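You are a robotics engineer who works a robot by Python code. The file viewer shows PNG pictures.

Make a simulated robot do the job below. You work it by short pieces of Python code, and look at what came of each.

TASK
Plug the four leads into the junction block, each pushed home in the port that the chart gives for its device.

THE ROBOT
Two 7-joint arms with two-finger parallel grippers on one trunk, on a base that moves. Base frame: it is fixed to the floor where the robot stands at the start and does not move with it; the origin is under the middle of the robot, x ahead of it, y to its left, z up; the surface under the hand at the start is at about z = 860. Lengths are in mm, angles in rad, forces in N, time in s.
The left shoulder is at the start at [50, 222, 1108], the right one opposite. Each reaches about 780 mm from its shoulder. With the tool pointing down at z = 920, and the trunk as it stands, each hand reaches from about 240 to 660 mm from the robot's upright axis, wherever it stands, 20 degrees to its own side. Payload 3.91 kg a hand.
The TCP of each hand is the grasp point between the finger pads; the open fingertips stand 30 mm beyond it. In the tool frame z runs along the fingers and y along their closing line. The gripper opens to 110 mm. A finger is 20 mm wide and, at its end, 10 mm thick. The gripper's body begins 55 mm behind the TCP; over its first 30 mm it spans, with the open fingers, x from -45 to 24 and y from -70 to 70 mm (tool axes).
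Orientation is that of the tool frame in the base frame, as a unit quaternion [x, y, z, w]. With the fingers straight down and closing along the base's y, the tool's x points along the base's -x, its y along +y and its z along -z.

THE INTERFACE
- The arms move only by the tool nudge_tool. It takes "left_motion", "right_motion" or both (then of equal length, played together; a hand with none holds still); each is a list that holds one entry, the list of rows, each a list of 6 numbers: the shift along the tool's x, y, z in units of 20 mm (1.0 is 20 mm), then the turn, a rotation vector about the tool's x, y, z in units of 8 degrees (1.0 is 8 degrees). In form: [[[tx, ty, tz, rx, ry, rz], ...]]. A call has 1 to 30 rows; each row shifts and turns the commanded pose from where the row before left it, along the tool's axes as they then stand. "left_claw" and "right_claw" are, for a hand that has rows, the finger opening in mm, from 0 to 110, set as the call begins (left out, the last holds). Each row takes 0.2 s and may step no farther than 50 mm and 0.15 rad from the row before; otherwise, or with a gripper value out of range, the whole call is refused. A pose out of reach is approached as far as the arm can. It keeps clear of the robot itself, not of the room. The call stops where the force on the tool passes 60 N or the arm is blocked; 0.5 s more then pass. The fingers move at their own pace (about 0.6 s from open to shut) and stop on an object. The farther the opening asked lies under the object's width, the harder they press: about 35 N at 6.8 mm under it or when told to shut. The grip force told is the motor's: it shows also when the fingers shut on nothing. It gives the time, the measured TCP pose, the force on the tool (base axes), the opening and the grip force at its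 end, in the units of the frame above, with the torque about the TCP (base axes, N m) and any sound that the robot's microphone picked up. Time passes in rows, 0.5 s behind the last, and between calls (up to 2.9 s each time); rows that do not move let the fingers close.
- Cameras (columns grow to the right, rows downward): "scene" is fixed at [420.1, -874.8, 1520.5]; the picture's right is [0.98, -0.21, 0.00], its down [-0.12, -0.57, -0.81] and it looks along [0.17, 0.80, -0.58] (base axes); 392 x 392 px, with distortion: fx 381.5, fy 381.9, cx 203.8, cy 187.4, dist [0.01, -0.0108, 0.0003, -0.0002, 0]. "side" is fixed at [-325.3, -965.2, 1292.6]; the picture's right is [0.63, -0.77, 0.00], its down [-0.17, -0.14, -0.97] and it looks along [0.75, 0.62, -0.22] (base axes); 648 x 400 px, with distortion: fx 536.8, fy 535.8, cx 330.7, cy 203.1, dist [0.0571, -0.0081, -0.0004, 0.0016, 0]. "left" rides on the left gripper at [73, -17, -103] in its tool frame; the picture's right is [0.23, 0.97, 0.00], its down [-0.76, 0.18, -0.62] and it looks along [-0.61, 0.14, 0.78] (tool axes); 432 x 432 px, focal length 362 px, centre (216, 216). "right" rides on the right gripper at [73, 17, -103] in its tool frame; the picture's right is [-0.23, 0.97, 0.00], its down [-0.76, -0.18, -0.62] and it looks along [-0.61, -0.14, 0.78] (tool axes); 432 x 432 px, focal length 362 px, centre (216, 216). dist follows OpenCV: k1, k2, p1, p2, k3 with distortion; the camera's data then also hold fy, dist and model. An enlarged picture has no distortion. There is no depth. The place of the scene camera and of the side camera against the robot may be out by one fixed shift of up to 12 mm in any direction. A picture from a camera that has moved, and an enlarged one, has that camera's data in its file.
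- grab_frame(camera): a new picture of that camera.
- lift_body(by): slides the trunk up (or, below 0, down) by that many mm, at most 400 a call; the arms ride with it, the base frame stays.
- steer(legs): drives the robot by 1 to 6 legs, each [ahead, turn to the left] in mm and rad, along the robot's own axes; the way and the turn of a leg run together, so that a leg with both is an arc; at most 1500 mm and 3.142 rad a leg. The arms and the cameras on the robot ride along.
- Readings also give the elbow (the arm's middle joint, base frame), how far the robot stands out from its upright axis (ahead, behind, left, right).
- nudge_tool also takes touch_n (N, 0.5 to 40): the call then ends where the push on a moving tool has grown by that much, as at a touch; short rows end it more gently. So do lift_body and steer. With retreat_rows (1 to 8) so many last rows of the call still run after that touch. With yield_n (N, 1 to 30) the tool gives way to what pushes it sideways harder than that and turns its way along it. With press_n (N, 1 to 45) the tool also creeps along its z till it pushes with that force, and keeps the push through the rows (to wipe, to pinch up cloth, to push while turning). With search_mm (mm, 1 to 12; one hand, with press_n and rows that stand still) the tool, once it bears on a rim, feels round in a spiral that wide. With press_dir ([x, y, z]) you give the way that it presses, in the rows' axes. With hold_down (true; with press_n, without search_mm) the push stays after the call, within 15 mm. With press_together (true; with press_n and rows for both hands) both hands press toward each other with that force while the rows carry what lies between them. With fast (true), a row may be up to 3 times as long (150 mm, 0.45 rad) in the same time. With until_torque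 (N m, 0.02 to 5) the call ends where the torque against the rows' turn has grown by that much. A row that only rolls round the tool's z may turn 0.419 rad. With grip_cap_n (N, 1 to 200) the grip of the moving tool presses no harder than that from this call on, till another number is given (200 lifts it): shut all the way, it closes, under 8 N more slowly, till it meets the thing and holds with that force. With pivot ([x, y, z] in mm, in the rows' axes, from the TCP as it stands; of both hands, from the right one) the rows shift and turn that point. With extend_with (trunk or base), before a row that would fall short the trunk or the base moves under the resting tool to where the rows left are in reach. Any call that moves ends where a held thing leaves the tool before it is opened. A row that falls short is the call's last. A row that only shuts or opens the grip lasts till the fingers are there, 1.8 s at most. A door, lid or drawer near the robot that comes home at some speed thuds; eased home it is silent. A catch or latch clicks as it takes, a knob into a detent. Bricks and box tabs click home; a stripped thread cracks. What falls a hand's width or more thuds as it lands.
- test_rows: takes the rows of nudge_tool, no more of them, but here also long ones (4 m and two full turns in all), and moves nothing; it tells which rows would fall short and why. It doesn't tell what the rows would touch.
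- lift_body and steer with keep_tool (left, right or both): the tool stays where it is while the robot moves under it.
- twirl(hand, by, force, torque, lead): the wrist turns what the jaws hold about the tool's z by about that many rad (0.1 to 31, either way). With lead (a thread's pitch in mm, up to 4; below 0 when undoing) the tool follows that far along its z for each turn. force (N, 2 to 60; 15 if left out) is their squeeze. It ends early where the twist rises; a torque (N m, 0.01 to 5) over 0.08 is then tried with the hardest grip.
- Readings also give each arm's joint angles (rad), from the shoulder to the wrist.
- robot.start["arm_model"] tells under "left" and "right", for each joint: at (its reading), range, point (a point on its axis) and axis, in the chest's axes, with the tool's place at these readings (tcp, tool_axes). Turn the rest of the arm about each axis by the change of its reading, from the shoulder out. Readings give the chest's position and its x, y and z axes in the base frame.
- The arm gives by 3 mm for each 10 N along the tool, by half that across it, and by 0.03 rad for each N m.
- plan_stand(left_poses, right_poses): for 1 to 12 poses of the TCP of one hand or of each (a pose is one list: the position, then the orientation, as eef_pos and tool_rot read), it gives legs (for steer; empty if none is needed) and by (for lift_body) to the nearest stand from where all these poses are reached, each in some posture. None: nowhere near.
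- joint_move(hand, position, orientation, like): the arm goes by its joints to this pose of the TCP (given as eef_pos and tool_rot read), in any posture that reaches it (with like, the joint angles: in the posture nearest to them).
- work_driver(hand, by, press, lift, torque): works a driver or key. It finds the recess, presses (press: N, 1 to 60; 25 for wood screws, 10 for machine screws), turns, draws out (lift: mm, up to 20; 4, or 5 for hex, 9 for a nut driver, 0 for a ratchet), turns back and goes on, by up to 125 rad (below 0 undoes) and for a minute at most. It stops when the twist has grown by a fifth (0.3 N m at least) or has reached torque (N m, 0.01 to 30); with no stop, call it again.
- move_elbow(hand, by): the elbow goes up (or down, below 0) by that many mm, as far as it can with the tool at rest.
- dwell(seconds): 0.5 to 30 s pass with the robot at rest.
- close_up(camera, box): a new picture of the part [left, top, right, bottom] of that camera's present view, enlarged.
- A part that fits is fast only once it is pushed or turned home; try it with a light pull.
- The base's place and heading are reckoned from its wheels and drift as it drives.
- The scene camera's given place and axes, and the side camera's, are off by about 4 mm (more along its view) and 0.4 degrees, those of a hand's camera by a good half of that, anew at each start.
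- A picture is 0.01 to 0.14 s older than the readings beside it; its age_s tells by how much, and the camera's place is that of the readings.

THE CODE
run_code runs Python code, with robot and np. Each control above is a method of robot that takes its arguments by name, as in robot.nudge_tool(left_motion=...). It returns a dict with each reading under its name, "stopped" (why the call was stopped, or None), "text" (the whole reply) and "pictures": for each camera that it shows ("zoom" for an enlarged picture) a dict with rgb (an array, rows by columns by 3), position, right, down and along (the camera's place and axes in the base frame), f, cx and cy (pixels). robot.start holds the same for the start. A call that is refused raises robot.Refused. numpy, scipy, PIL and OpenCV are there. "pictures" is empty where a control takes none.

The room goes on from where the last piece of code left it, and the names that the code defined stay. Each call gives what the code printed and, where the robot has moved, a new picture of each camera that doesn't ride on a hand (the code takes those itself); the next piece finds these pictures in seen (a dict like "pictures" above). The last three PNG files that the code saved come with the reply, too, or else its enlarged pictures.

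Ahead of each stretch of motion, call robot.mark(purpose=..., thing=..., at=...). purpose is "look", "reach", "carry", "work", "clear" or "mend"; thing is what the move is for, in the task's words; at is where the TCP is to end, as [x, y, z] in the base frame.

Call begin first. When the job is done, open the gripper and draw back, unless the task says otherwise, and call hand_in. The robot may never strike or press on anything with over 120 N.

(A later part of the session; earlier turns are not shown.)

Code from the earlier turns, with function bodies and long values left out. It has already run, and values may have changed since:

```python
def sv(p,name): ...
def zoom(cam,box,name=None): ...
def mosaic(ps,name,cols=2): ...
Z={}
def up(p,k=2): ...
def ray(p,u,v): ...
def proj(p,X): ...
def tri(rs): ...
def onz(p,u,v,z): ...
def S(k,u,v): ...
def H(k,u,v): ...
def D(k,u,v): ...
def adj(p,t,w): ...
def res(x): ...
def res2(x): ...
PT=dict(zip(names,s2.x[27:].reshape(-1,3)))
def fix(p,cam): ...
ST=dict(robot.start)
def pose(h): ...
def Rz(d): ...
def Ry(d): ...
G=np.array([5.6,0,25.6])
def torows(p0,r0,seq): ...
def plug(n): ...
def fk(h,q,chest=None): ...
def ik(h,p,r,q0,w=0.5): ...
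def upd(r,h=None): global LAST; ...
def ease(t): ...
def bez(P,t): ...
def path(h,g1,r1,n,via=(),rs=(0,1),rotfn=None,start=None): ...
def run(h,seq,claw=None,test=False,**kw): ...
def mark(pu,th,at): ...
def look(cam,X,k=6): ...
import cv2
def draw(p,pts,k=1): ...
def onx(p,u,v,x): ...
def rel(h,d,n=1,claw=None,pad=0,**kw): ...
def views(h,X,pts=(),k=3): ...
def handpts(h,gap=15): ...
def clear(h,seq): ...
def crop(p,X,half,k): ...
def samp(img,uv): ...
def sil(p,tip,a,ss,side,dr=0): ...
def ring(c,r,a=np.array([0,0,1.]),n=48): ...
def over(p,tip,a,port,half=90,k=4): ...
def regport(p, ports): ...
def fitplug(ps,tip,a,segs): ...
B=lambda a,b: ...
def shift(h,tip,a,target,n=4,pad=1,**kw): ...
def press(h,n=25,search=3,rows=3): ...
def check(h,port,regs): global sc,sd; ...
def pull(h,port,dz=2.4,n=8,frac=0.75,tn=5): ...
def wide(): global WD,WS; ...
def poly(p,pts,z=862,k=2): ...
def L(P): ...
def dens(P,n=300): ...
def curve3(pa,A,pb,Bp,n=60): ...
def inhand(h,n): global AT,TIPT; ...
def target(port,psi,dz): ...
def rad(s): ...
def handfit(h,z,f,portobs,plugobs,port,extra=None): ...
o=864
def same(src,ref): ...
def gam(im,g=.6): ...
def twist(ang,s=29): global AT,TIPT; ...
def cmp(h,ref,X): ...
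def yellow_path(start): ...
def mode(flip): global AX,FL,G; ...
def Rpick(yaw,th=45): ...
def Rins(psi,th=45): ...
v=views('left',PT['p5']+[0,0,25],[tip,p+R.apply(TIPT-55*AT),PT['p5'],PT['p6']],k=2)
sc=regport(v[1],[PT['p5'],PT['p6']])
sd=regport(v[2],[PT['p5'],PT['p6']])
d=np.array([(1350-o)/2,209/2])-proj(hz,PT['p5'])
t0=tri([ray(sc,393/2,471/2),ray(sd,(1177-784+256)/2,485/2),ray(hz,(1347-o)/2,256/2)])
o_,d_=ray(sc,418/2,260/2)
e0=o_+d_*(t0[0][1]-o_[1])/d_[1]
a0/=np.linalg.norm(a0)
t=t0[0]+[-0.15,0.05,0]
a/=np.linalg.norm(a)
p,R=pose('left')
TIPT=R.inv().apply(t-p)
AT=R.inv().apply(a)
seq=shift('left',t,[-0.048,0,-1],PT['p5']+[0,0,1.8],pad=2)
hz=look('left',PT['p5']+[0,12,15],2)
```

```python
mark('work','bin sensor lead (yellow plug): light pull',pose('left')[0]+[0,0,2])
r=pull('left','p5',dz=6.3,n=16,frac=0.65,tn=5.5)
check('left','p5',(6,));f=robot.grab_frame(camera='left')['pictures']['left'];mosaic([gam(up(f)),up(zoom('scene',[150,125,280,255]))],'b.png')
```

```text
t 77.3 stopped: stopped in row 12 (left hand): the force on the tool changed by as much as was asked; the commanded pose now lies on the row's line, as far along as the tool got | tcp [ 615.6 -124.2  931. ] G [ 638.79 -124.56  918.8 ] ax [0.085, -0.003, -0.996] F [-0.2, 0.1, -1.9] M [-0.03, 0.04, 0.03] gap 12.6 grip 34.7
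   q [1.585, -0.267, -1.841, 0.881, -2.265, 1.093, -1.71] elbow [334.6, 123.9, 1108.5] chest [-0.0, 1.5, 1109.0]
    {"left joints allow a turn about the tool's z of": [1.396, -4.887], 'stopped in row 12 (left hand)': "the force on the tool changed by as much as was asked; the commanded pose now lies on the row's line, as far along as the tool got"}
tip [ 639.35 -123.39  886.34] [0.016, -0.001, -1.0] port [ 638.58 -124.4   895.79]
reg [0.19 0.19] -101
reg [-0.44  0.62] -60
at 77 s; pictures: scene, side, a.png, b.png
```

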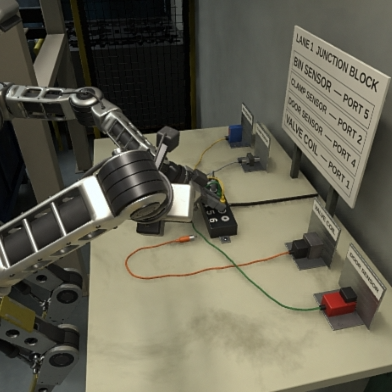

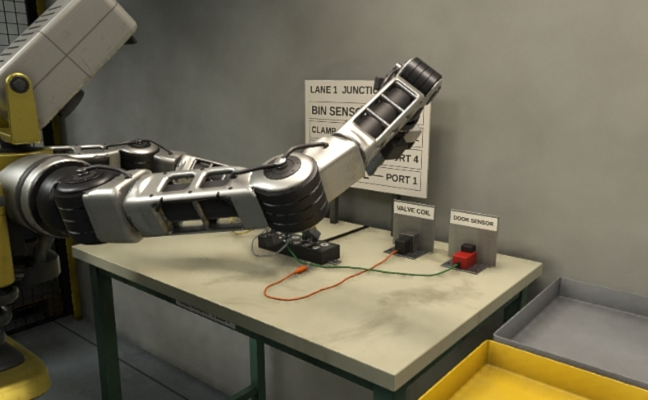

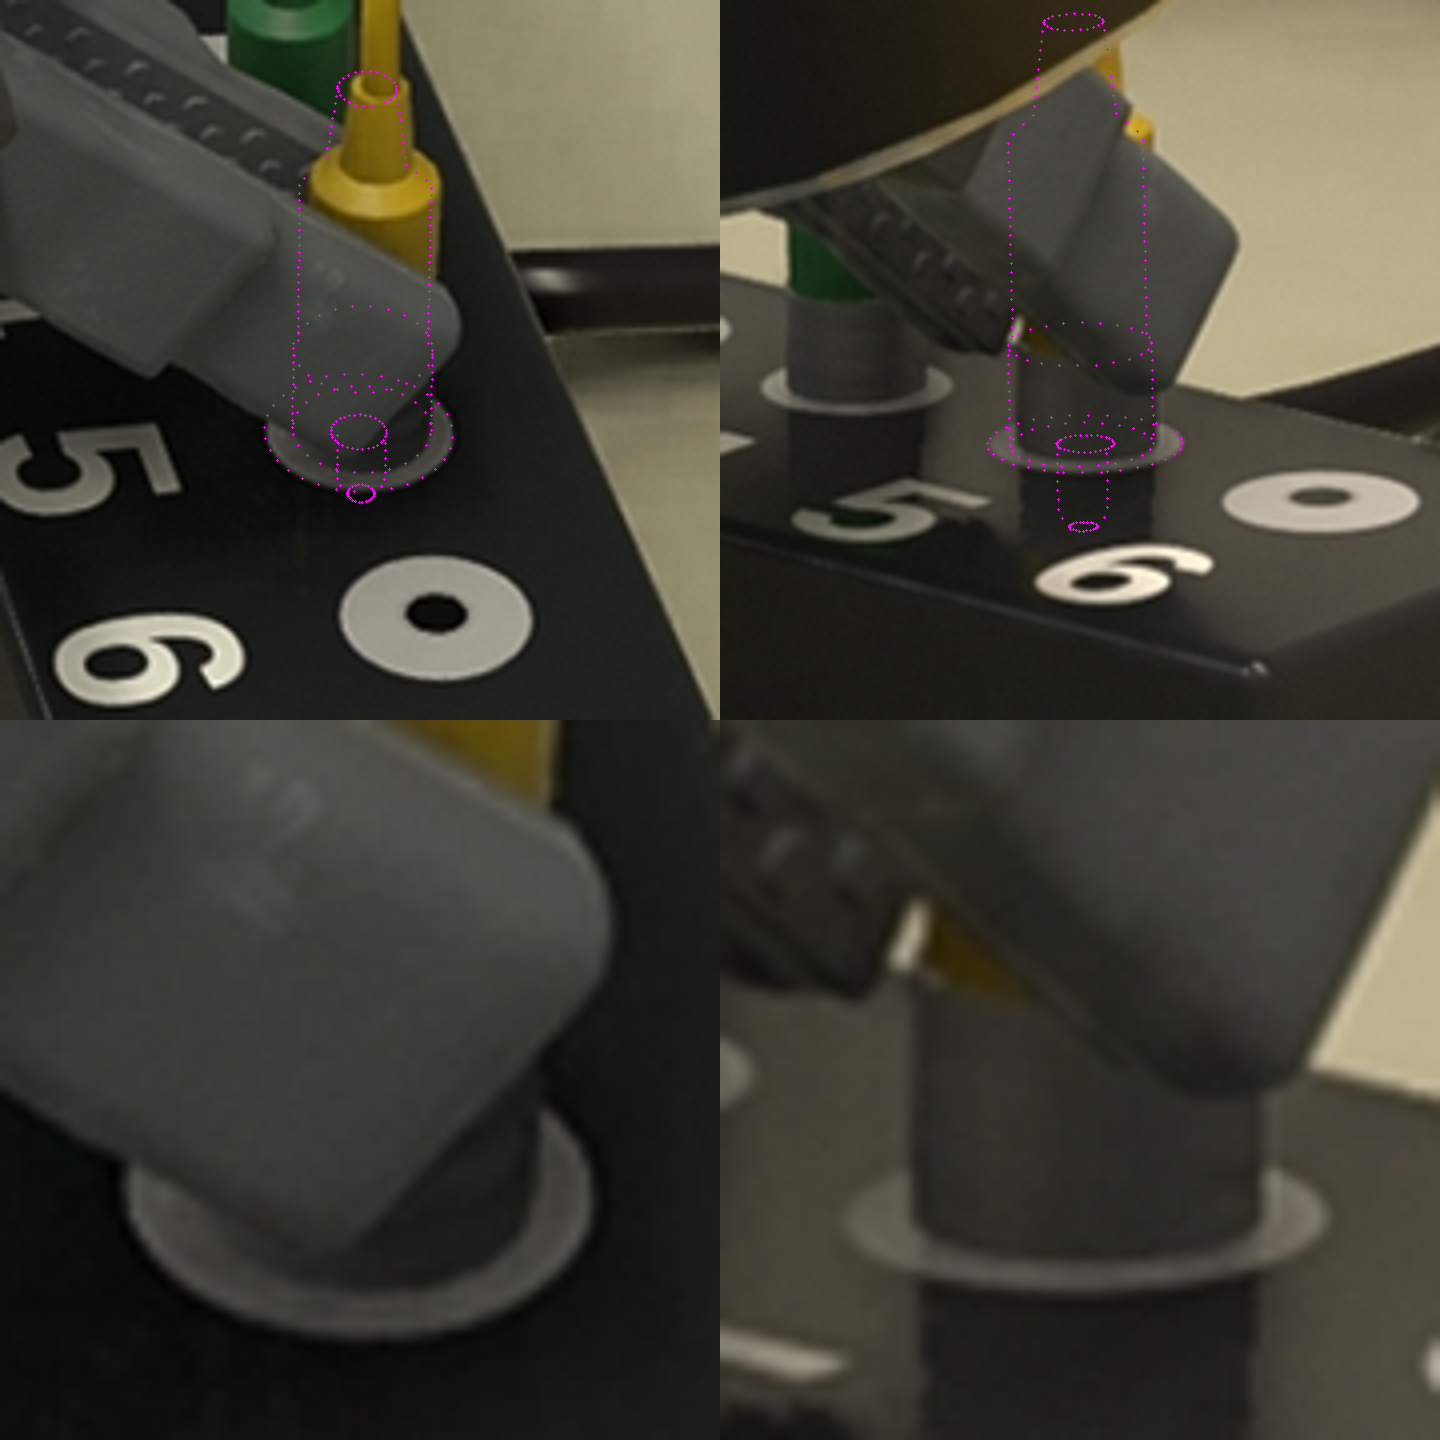

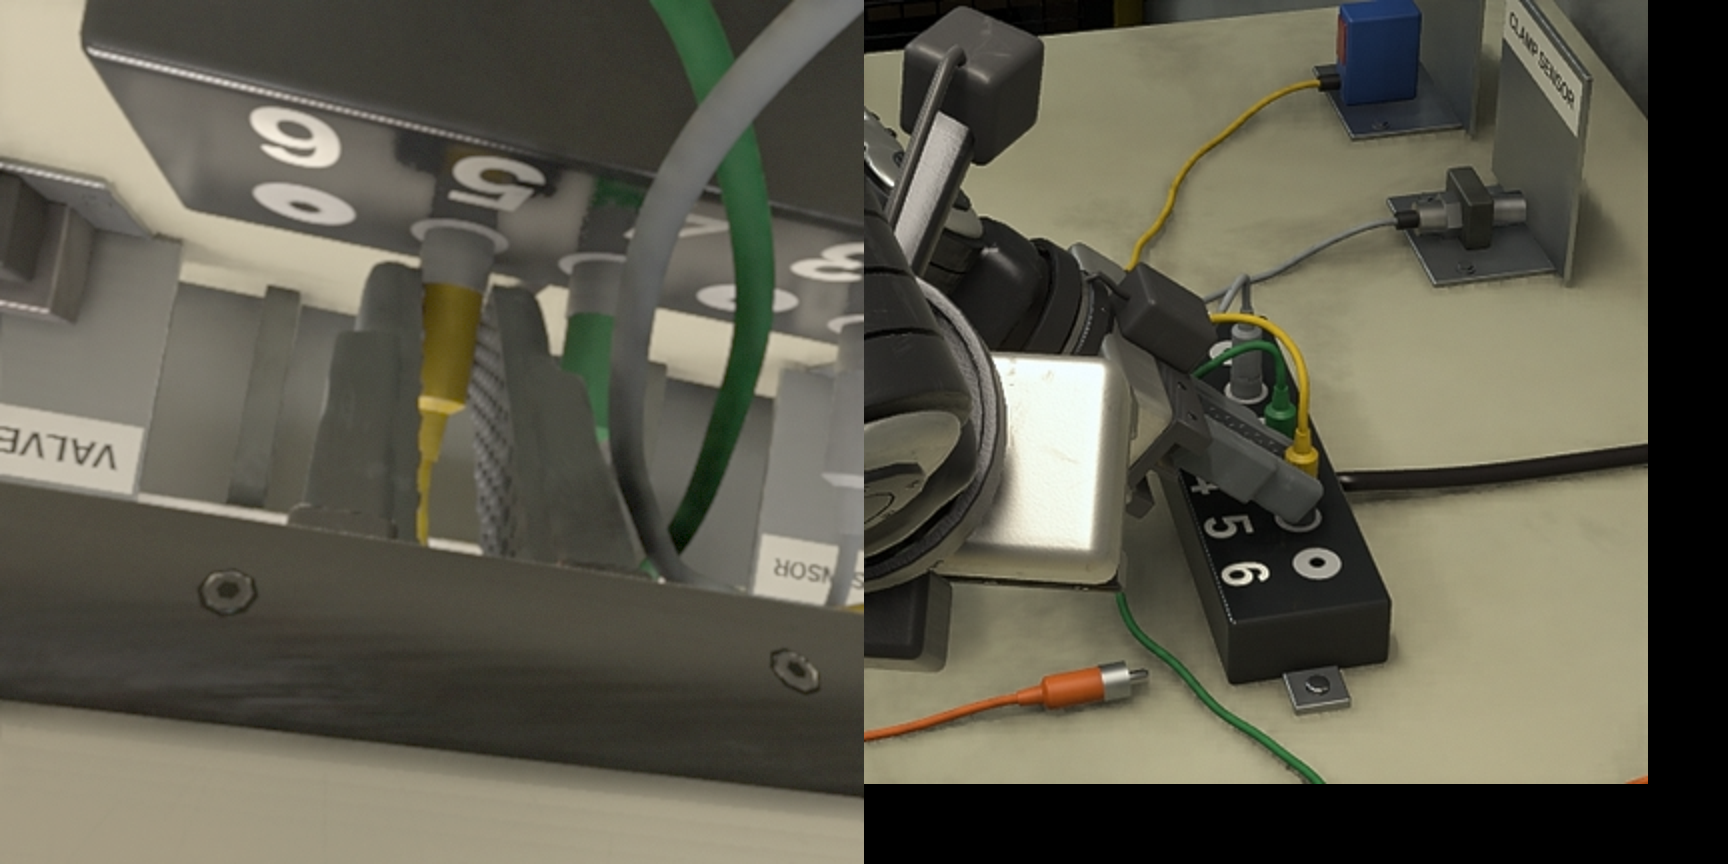

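```python
mode(False)
g,yaw=plug('or');rp=Rpick(yaw)
p,R=pose('left');g0=p+R.apply(G);back=-R.apply([0,0,1])
seq=[(p,R)]*2+path('left',g+[-5,0,65],rp,13,via=[g0+back*45,g0+back*110+[0,-10,5],g+[-5,0,115]],rs=(.25,1))
if run('left',seq+[(g-rp.apply(G),rp)],test=True):
    mark('clear','bin sensor lead (yellow plug)',seq[-1][0]);run('left',seq+[seq[-1]],claw=22)
w=wide()
f=robot.grab_frame(camera='left')['pictures']['left'];z_=look('scene',g+[20,0,20]);mosaic([up(f),draw(z_,[PT['or_tip'],PT['or_end']],2)],'c.png')
```

```text
max step 65.19202405202651 0.01236228142785043
every row is in reach
t 81.0 stopped: None | tcp [ 512.  -179.5  953.6] G [ 526.29 -179.13  931.63] ax [1.0, 0.026, 0.007] F [0.0, -0.6, -0.4] M [-0.01, 0.02, -0.03] gap 21.6 grip 0.1
   q [1.677, -0.374, -1.784, 1.093, -2.171, 1.372, -1.518] elbow [319.5, 95.1, 1133.0] chest [-0.1, 1.5, 1109.0]
    {"left joints allow a turn about the tool's z of": [1.571, -4.887]}
at 81 s; pictures: scene, side, a.png, b.png, c.png
```

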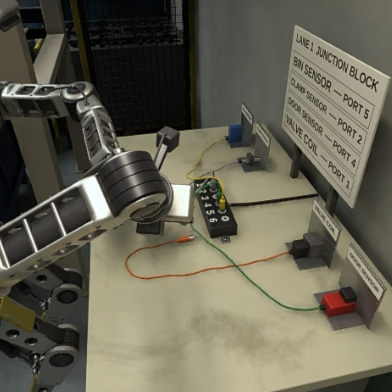

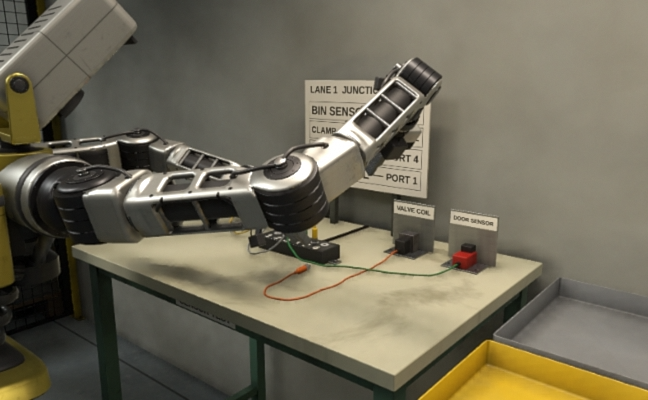

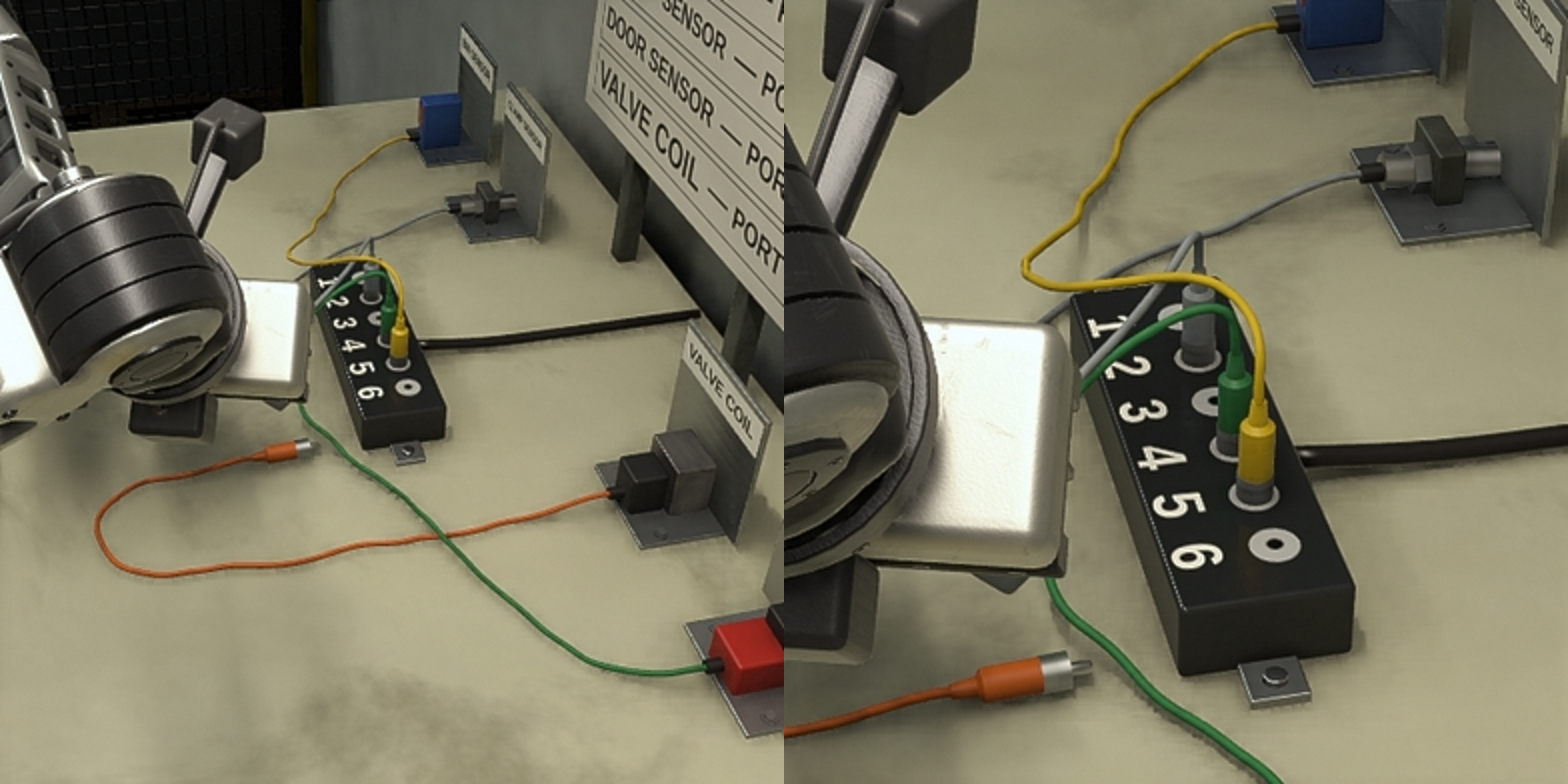

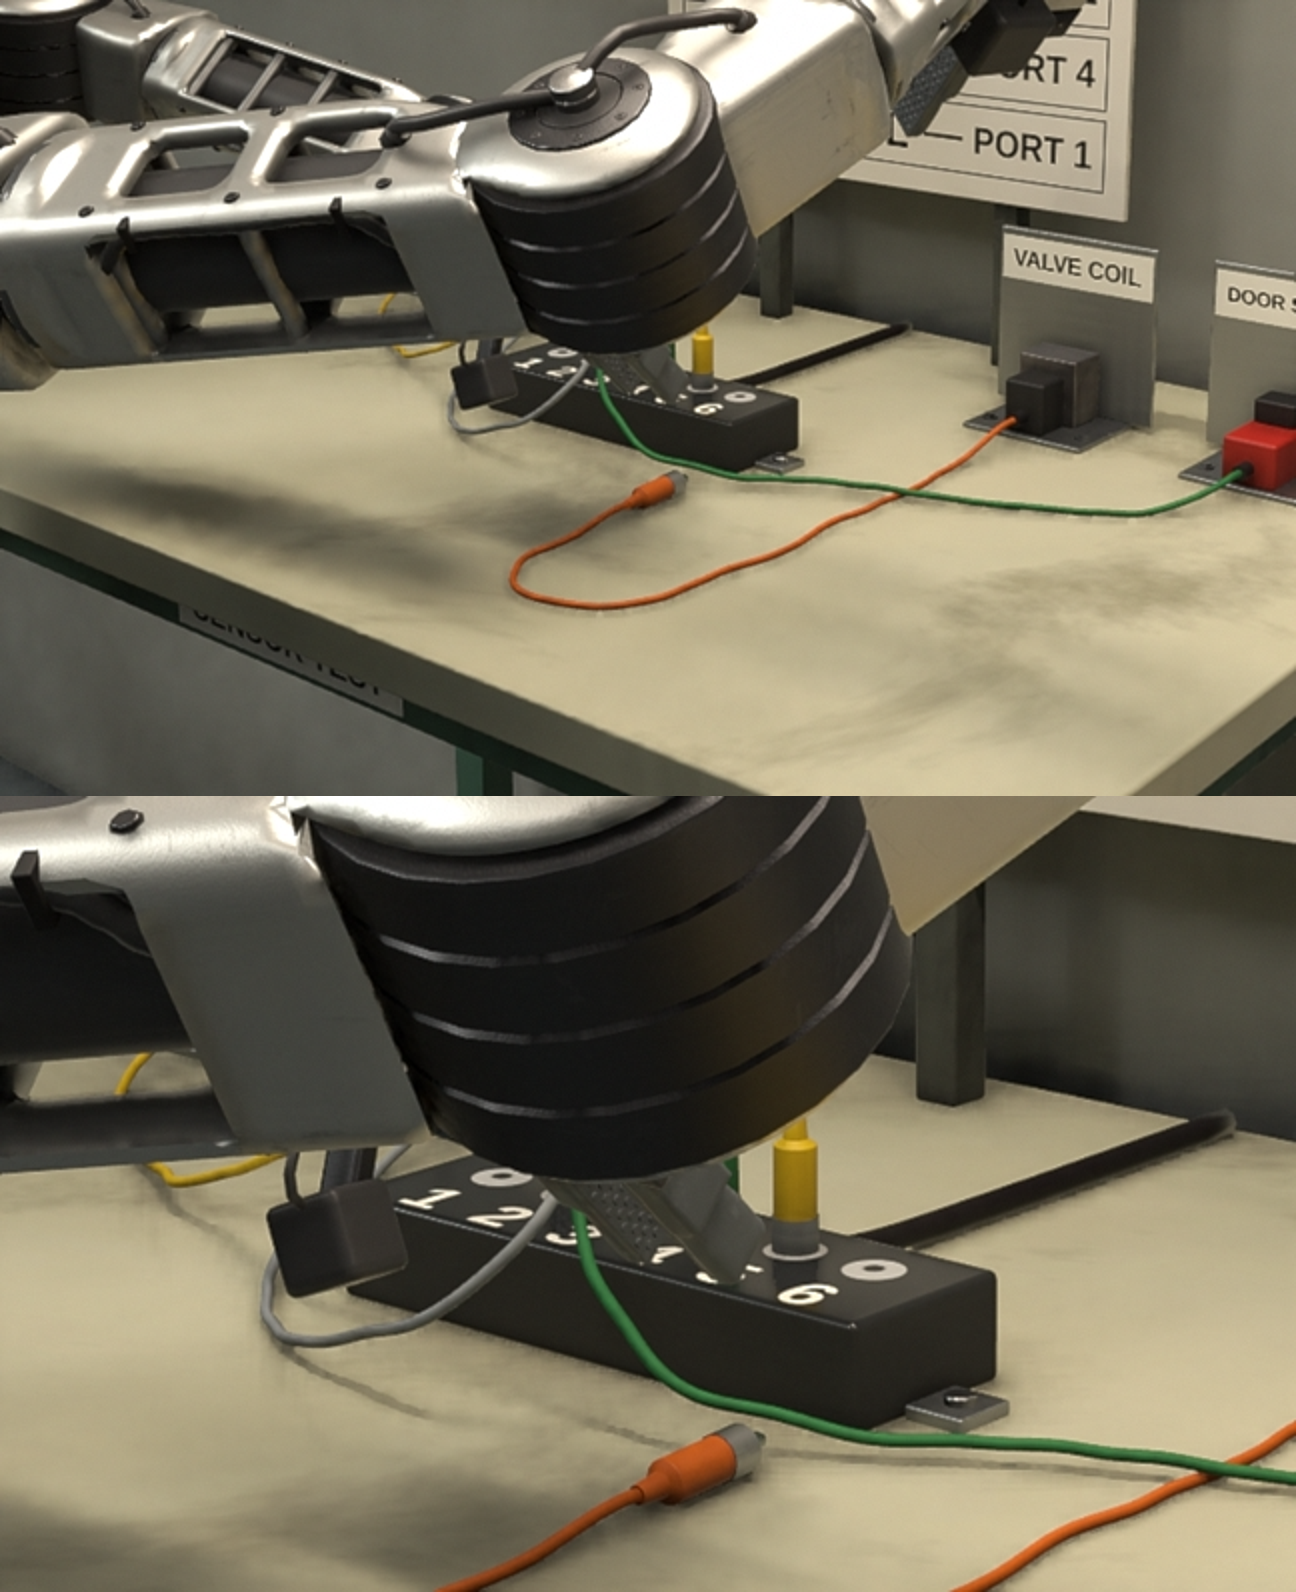

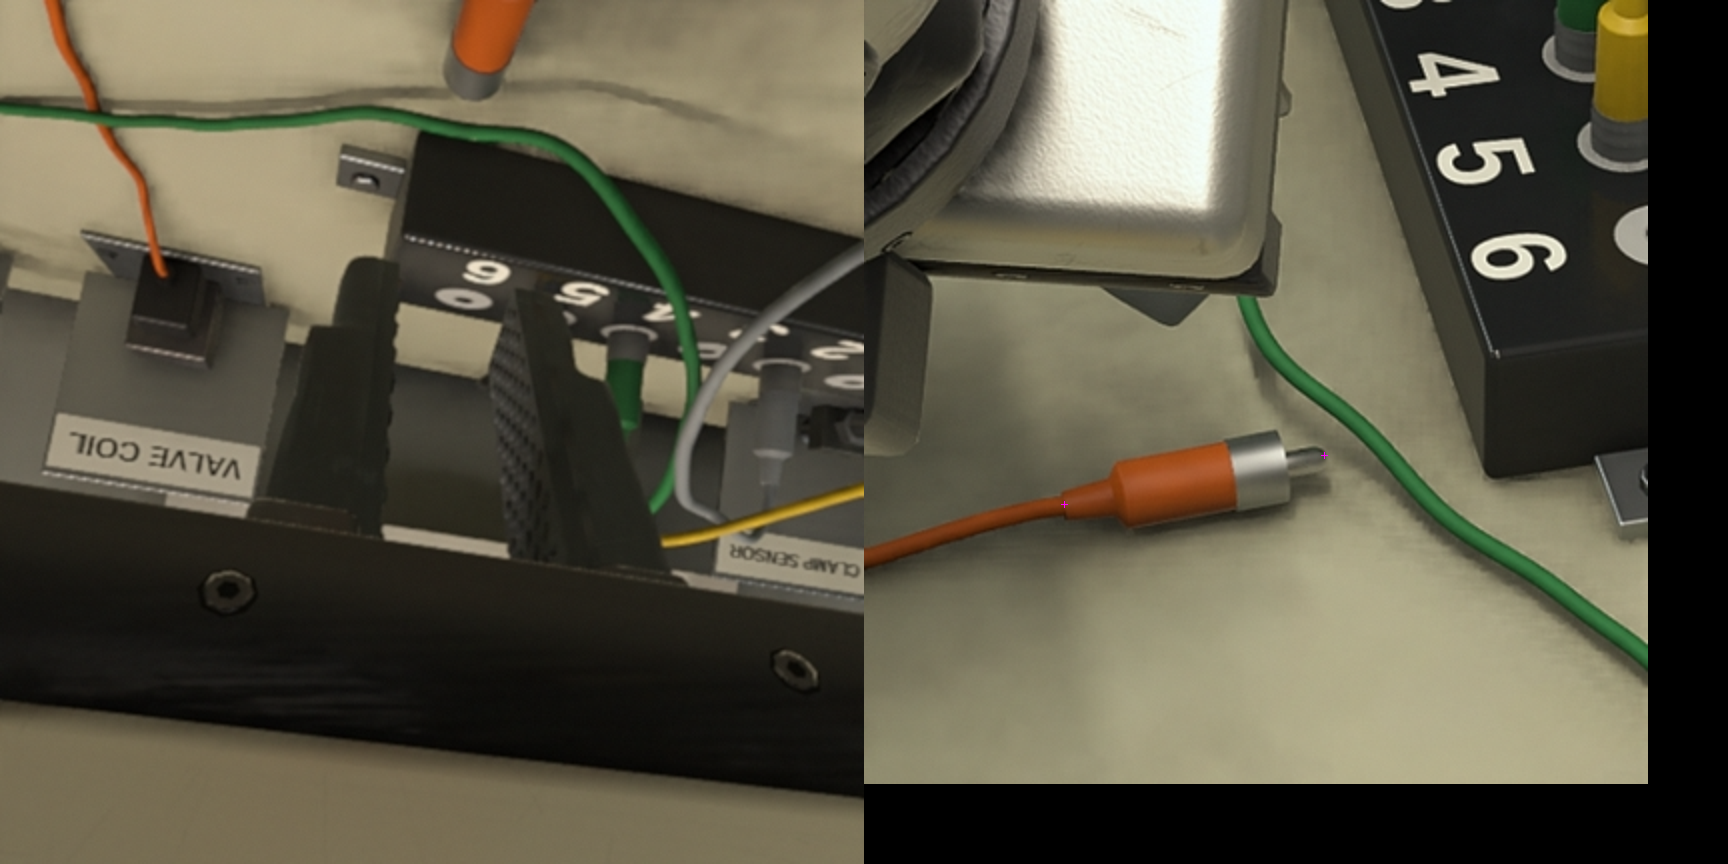

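```python
fz=dict(f);fz['cx']+=7;fz['cy']-=1
GC=curve3(z_,np.array([(1247,300),(1268,352),(1330,398),(1380,445),(1440,520),(1530,570)],float)-[864,0],fz,np.array([(650,250),(600,175),(545,140),(470,131),(380,114),(330,116)],float),40)
print(GC[::4].round())
YC=curve3(w[0],np.array([(1200,278),(1150,281),(1100,283),(1050,285),(1027,270),(1035,250)],float)-[784,0],fz,np.array([(665,541),(720,533),(790,512),(863,490)],float),30)
print(YC[::3].round())
print(tri([ray(w[0],(1027-784)/2,265/2),ray(w[1],175/2,(1181-796)/2)]),tri([ray(w[0],(1050-784)/2,285/2),ray(w[1],280/2,(1156-796)/2)]))
```

```text
[[ 553. -136.  891.   11.]
 [ 553. -139.  888.    7.]
 [ 552. -144.  885.    2.]
 [ 553. -151.  881.    0.]
 [ 556. -159.  877.    0.]
 [ 563. -162.  873.    0.]
 [ 567. -172.  872.    0.]
 [ 572. -179.  870.    0.]
 [ 576. -189.  869.    0.]
 [ 579. -197.  868.    0.]
 [ 584. -205.  866.    0.]
 [ 590. -210.  865.    0.]
 [ 597. -216.  863.    0.]]
[[627. -76. 970.   0.]
 [619. -72. 968.   0.]
 [612. -69. 966.   0.]
 [607. -65. 964.   0.]
 [602. -60. 961.   0.]
 [601. -55. 958.   0.]
 [596. -51. 956.   0.]
 [594. -45. 952.   0.]
 [592. -40. 949.   0.]
 [587. -37. 947.   0.]
 [579. -38. 947.   2.]
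 [571. -42. 950.   4.]
 [566. -43. 953.   8.]
 [572. -36. 955.  10.]]
(array([581.16,  92.28, 884.01]), [8.9, 8.9]) (array([584.26,  44.68, 901.81]), [7.4, 7.4])
at 81 s; pictures: none, as the robot has not moved
```

```python
tg=np.array([g[0],g[1],866.0])
seq=path('left',tg,rp,12);seq+=[seq[-1]]
mark('reach','valve coil lead (orange plug)',seq[-1][0]);r=run('left',seq,claw=30,touch_n=4)
v=views('left',g,[PT['or_tip'],PT['or_end']]);print(fk('left',ST['left_joint angles'])[0])
```

```text
t 84.3 stopped: None | tcp [ 514.3 -181.2  889.8] G [ 528.41 -180.83  867.72] ax [1.0, 0.026, -0.001] F [1.0, -0.4, 0.3] M [0.0, 0.01, -0.02] gap 29.5 grip 0.1
   q [1.553, -0.412, -1.89, 1.009, -2.234, 1.283, -1.473] elbow [316.3, 86.0, 1097.0] chest [-0.1, 1.5, 1109.0]
    {"left joints allow a turn about the tool's z of": [1.396, -4.712]}
[ 515.49 -179.81  889.45]
at 84 s; pictures: scene, side, a.png, b.png
```

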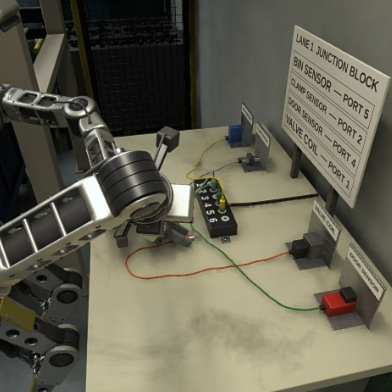

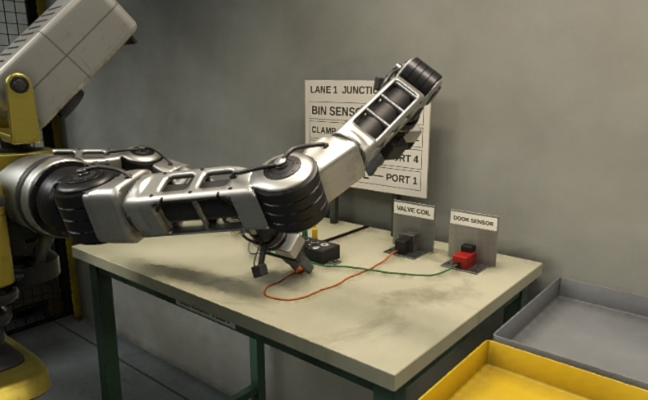

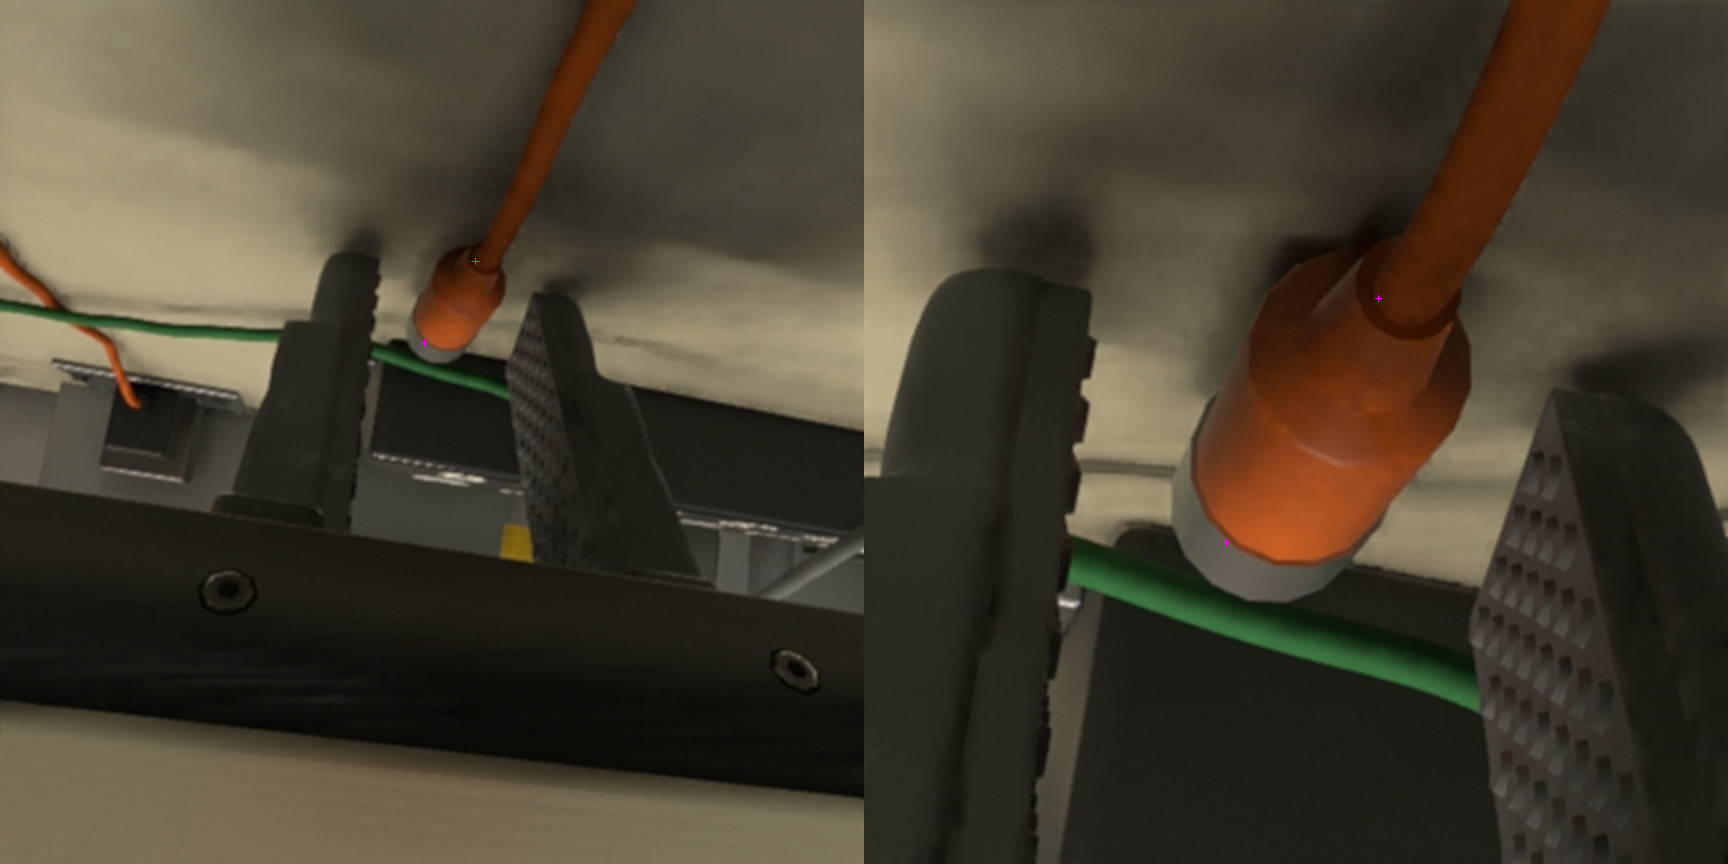

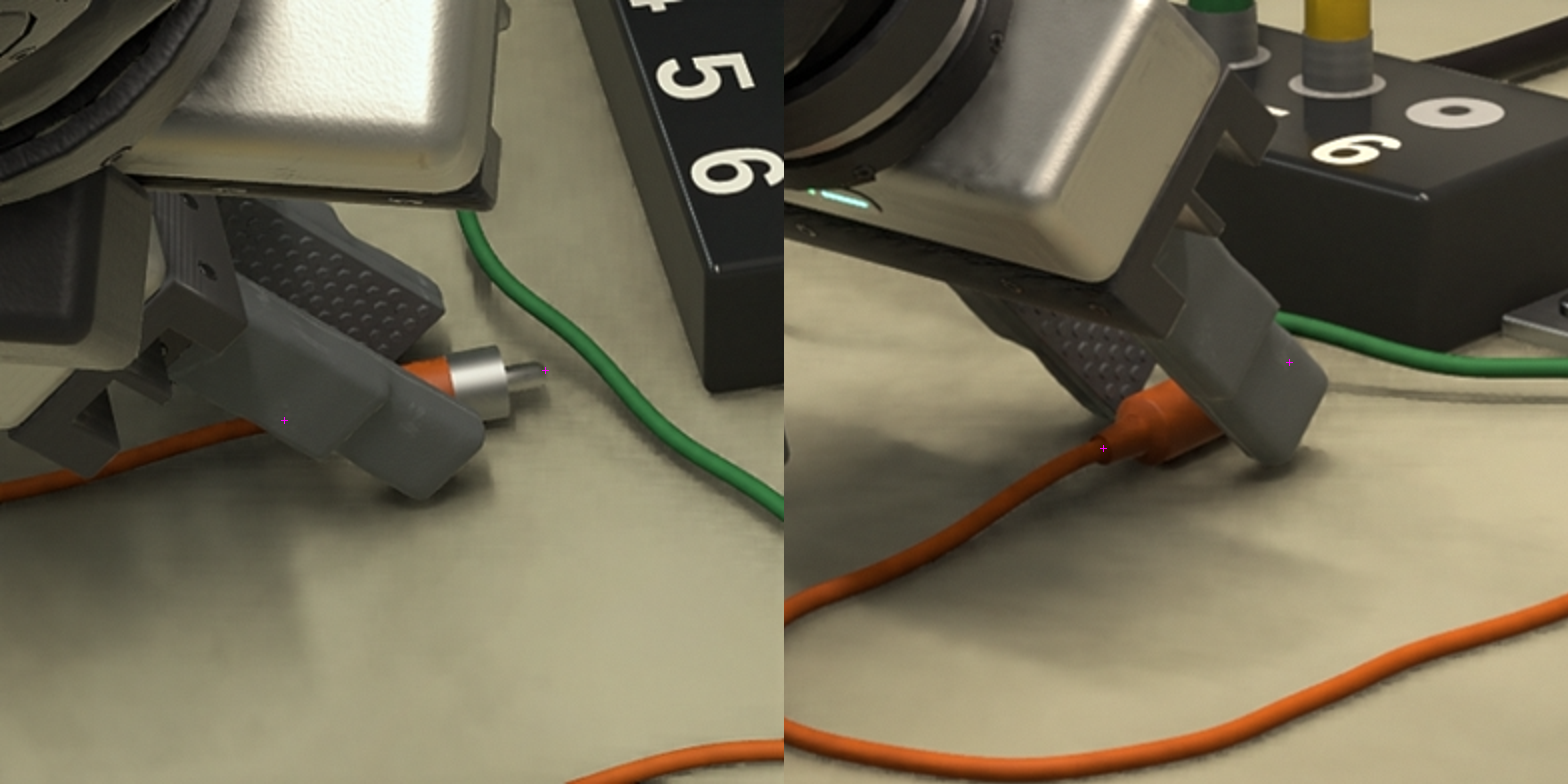

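```python
r=rel('left',[0,0,-1.3],2,touch_n=3)
if r['stopped'] is None and abs(r['left_contact_force'][2])<3:
    r=rel('left',[0,0,0],1,claw=0)
v=views('left',g,[PT['or_tip'],PT['or_end']]);Z['o_grip']=v
inhand('left','or')
p,R=pose('left');g0=p+R.apply(G);tg,ri=target('p1',-75,10)
seq=path('left',tg,ri,28,via=[g0+[-20,0,170],[500,-70,1060],[610,50,1045],tg+[0,12,70]],rs=(0.08,0.85))
clear('left',seq);print(np.array([p+R.apply(G) for p,R in seq])[::2].round())
ok=run('left',seq+[(seq[-1][0]-[0,0,25],ri)],test=True)
```

```text
t 84.9 stopped: None | tcp [ 515.2 -181.9  888.1] G [ 529.31 -181.53  866.02] ax [1.0, 0.026, -0.001] F [0.2, 0.3, 0.1] M [0.03, 0.04, 0.03] gap 29.5 grip 0.0
   q [1.55, -0.412, -1.892, 1.007, -2.234, 1.281, -1.473] elbow [316.3, 86.0, 1097.0] chest [-0.1, 1.5, 1109.0]
    {"left joints allow a turn about the tool's z of": [1.396, -4.712]}
t 85.5 stopped: None | tcp [ 515.  -182.3  888.3] G [ 529.1  -181.72  866.22] ax [0.999, 0.039, -0.001] F [-0.2, -0.3, 0.9] M [-0.03, -0.01, 0.02] gap 12.7 grip 34.8
   q [1.55, -0.417, -1.892, 1.0, -2.234, 1.286, -1.47] elbow [314.9, 84.1, 1096.5] chest [-0.1, 1.5, 1109.0]
    {'left_mean force': [0.26, 0.07, 0.4], 'right_mean force': [-0.37, -0.12, 0.22], "left joints allow a turn about the tool's z of": [1.396, -4.712]}
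[-18.65   1.79  47.21] [-0.73 -0.01  0.69]
clear [12, 26, 42, 60, 77, 94, 110, 125, 136, 144, 149, 152, 153, 138, 110, 105, 98, 91, 82, 73, 64, 54, 45, 36, 28, 21, 14, 10] x max 686.0 y -248.0 195.0
[[ 528. -182.  877.]
 [ 524. -179.  908.]
 [ 521. -169.  945.]
 [ 519. -150.  979.]
 [ 524. -123. 1007.]
 [ 535.  -89. 1025.]
 [ 552.  -54. 1033.]
 [ 574.  -24. 1032.]
 [ 595.   -2. 1023.]
 [ 614.    9. 1009.]
 [ 627.   12.  992.]
 [ 634.   10.  974.]
 [ 637.    6.  956.]
 [ 638.    3.  943.]]
max step 25.000000000000007 0.12972701625334582
every row is in reach
at 86 s; pictures: scene, side, a.png, b.png
```

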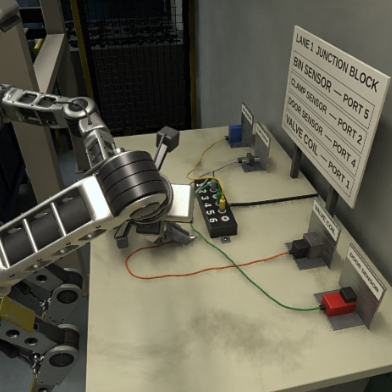

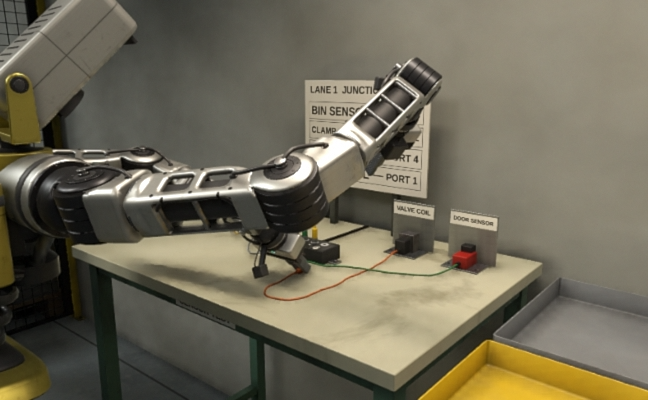

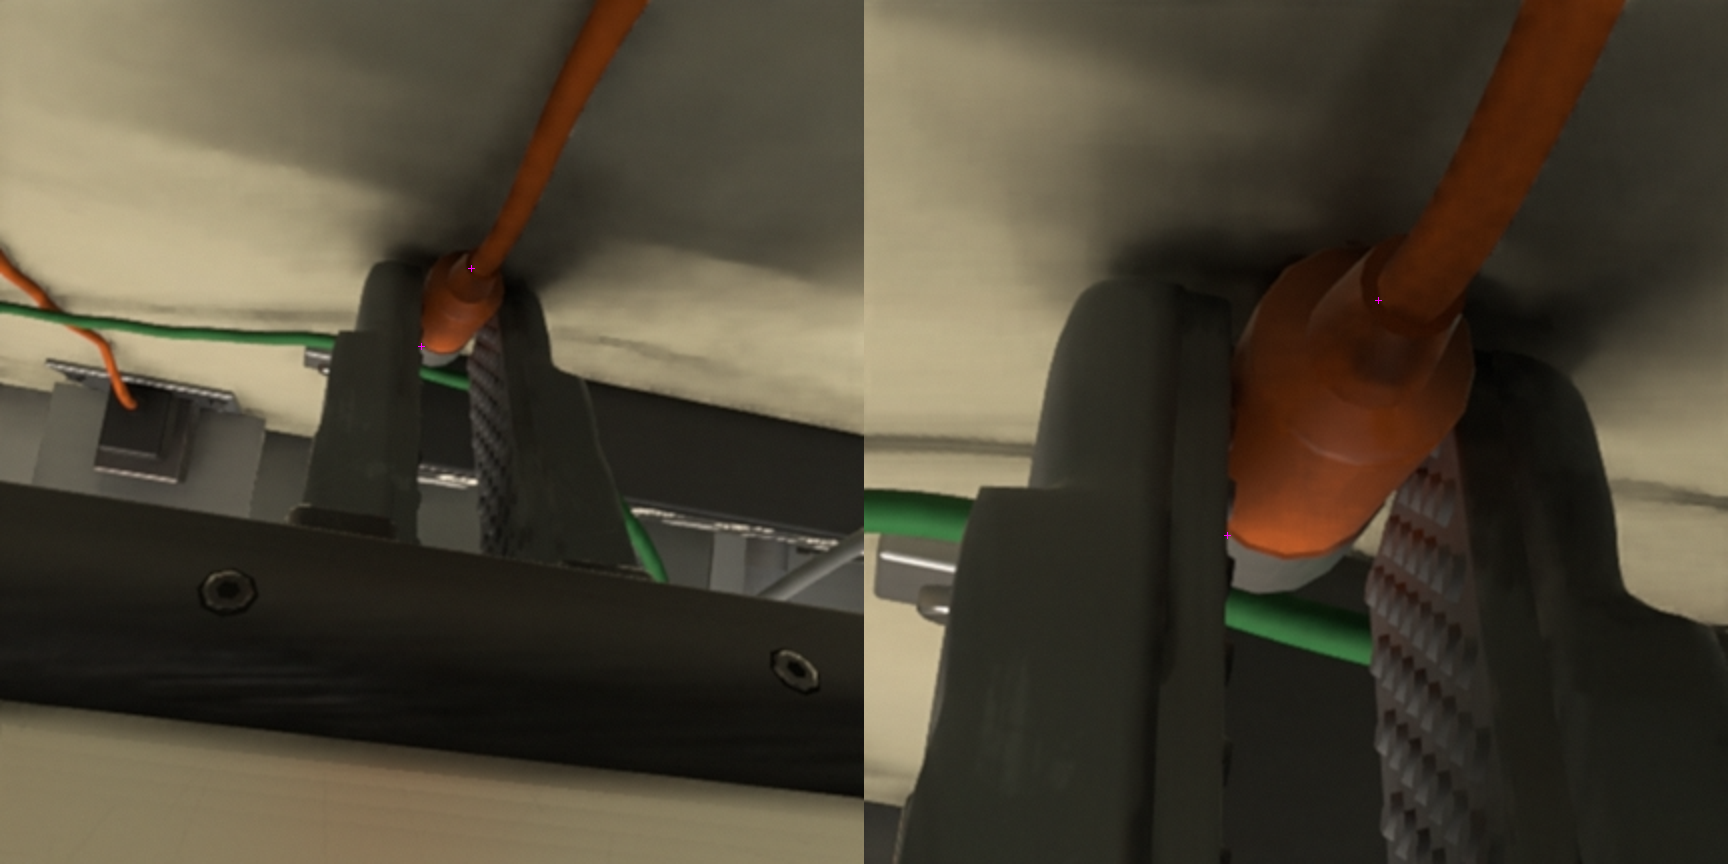

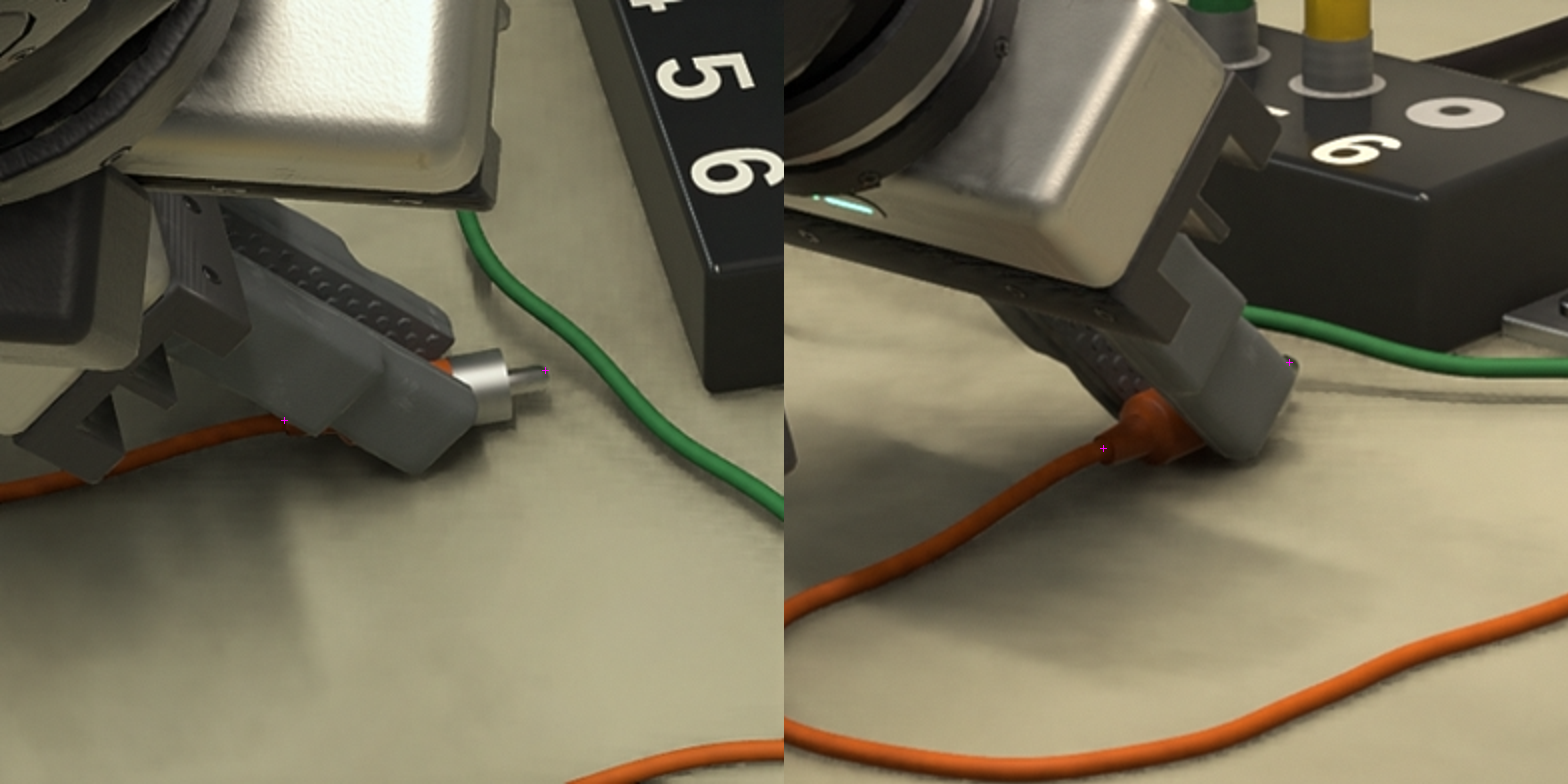

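```python
tg,ri=target('p1',-75,18)
seq=path('left',tg,ri,27,via=[g0+[-20,0,160],[500,-70,1050],[610,50,1040],tg+[0,12,62]],rs=(0.08,0.85))
mark('carry','valve coil lead (orange plug) to port 1',seq[-1][0]);run('left',seq+[seq[-1]]*3)
p,R=pose('left');tip=p+R.apply(TIPT);print(tip)
v=views('left',PT['p1']+[0,0,25],[tip,p+R.apply(TIPT-55*AT),PT['p1'],PT['p2'],PT['p3']])
A=gam(up(same(Z['o_grip'][0],v[0])));Bm=gam(up(v[0]))
for im in(A,Bm):
    for y in range(200,650,50):
        for x in range(200,850,50):cv2.circle(im,(x,y),1,(255,255,0),-1)
mosaic([cv2.resize(A[170:590,340:760],None,fx=2,fy=2),cv2.resize(Bm[170:590,340:760],None,fx=2,fy=2)],'c.png')
```

```text
t 91.6 stopped: None | tcp [632.9  24.4 960.6] G [638.55   2.65 947.11] ax [0.005, -0.029, -1.0] F [-0.2, 0.3, -0.3] M [0.04, 0.03, -0.01] gap 12.7 grip 34.9
   q [1.33, 0.234, -1.031, 0.82, -1.457, 1.203, -0.902] elbow [336.8, 276.4, 1051.1] chest [0.6, 0.0, 1111.0]
    {'left_mean force': [-0.02, 0.18, -0.15], 'right_mean force': [0.14, 0.34, -0.23], "left joints allow a turn about the tool's z of": [2.094, -3.84]}
[638.25   3.52 914.65]
at 92 s; pictures: scene, side, a.png, b.png, c.png
```

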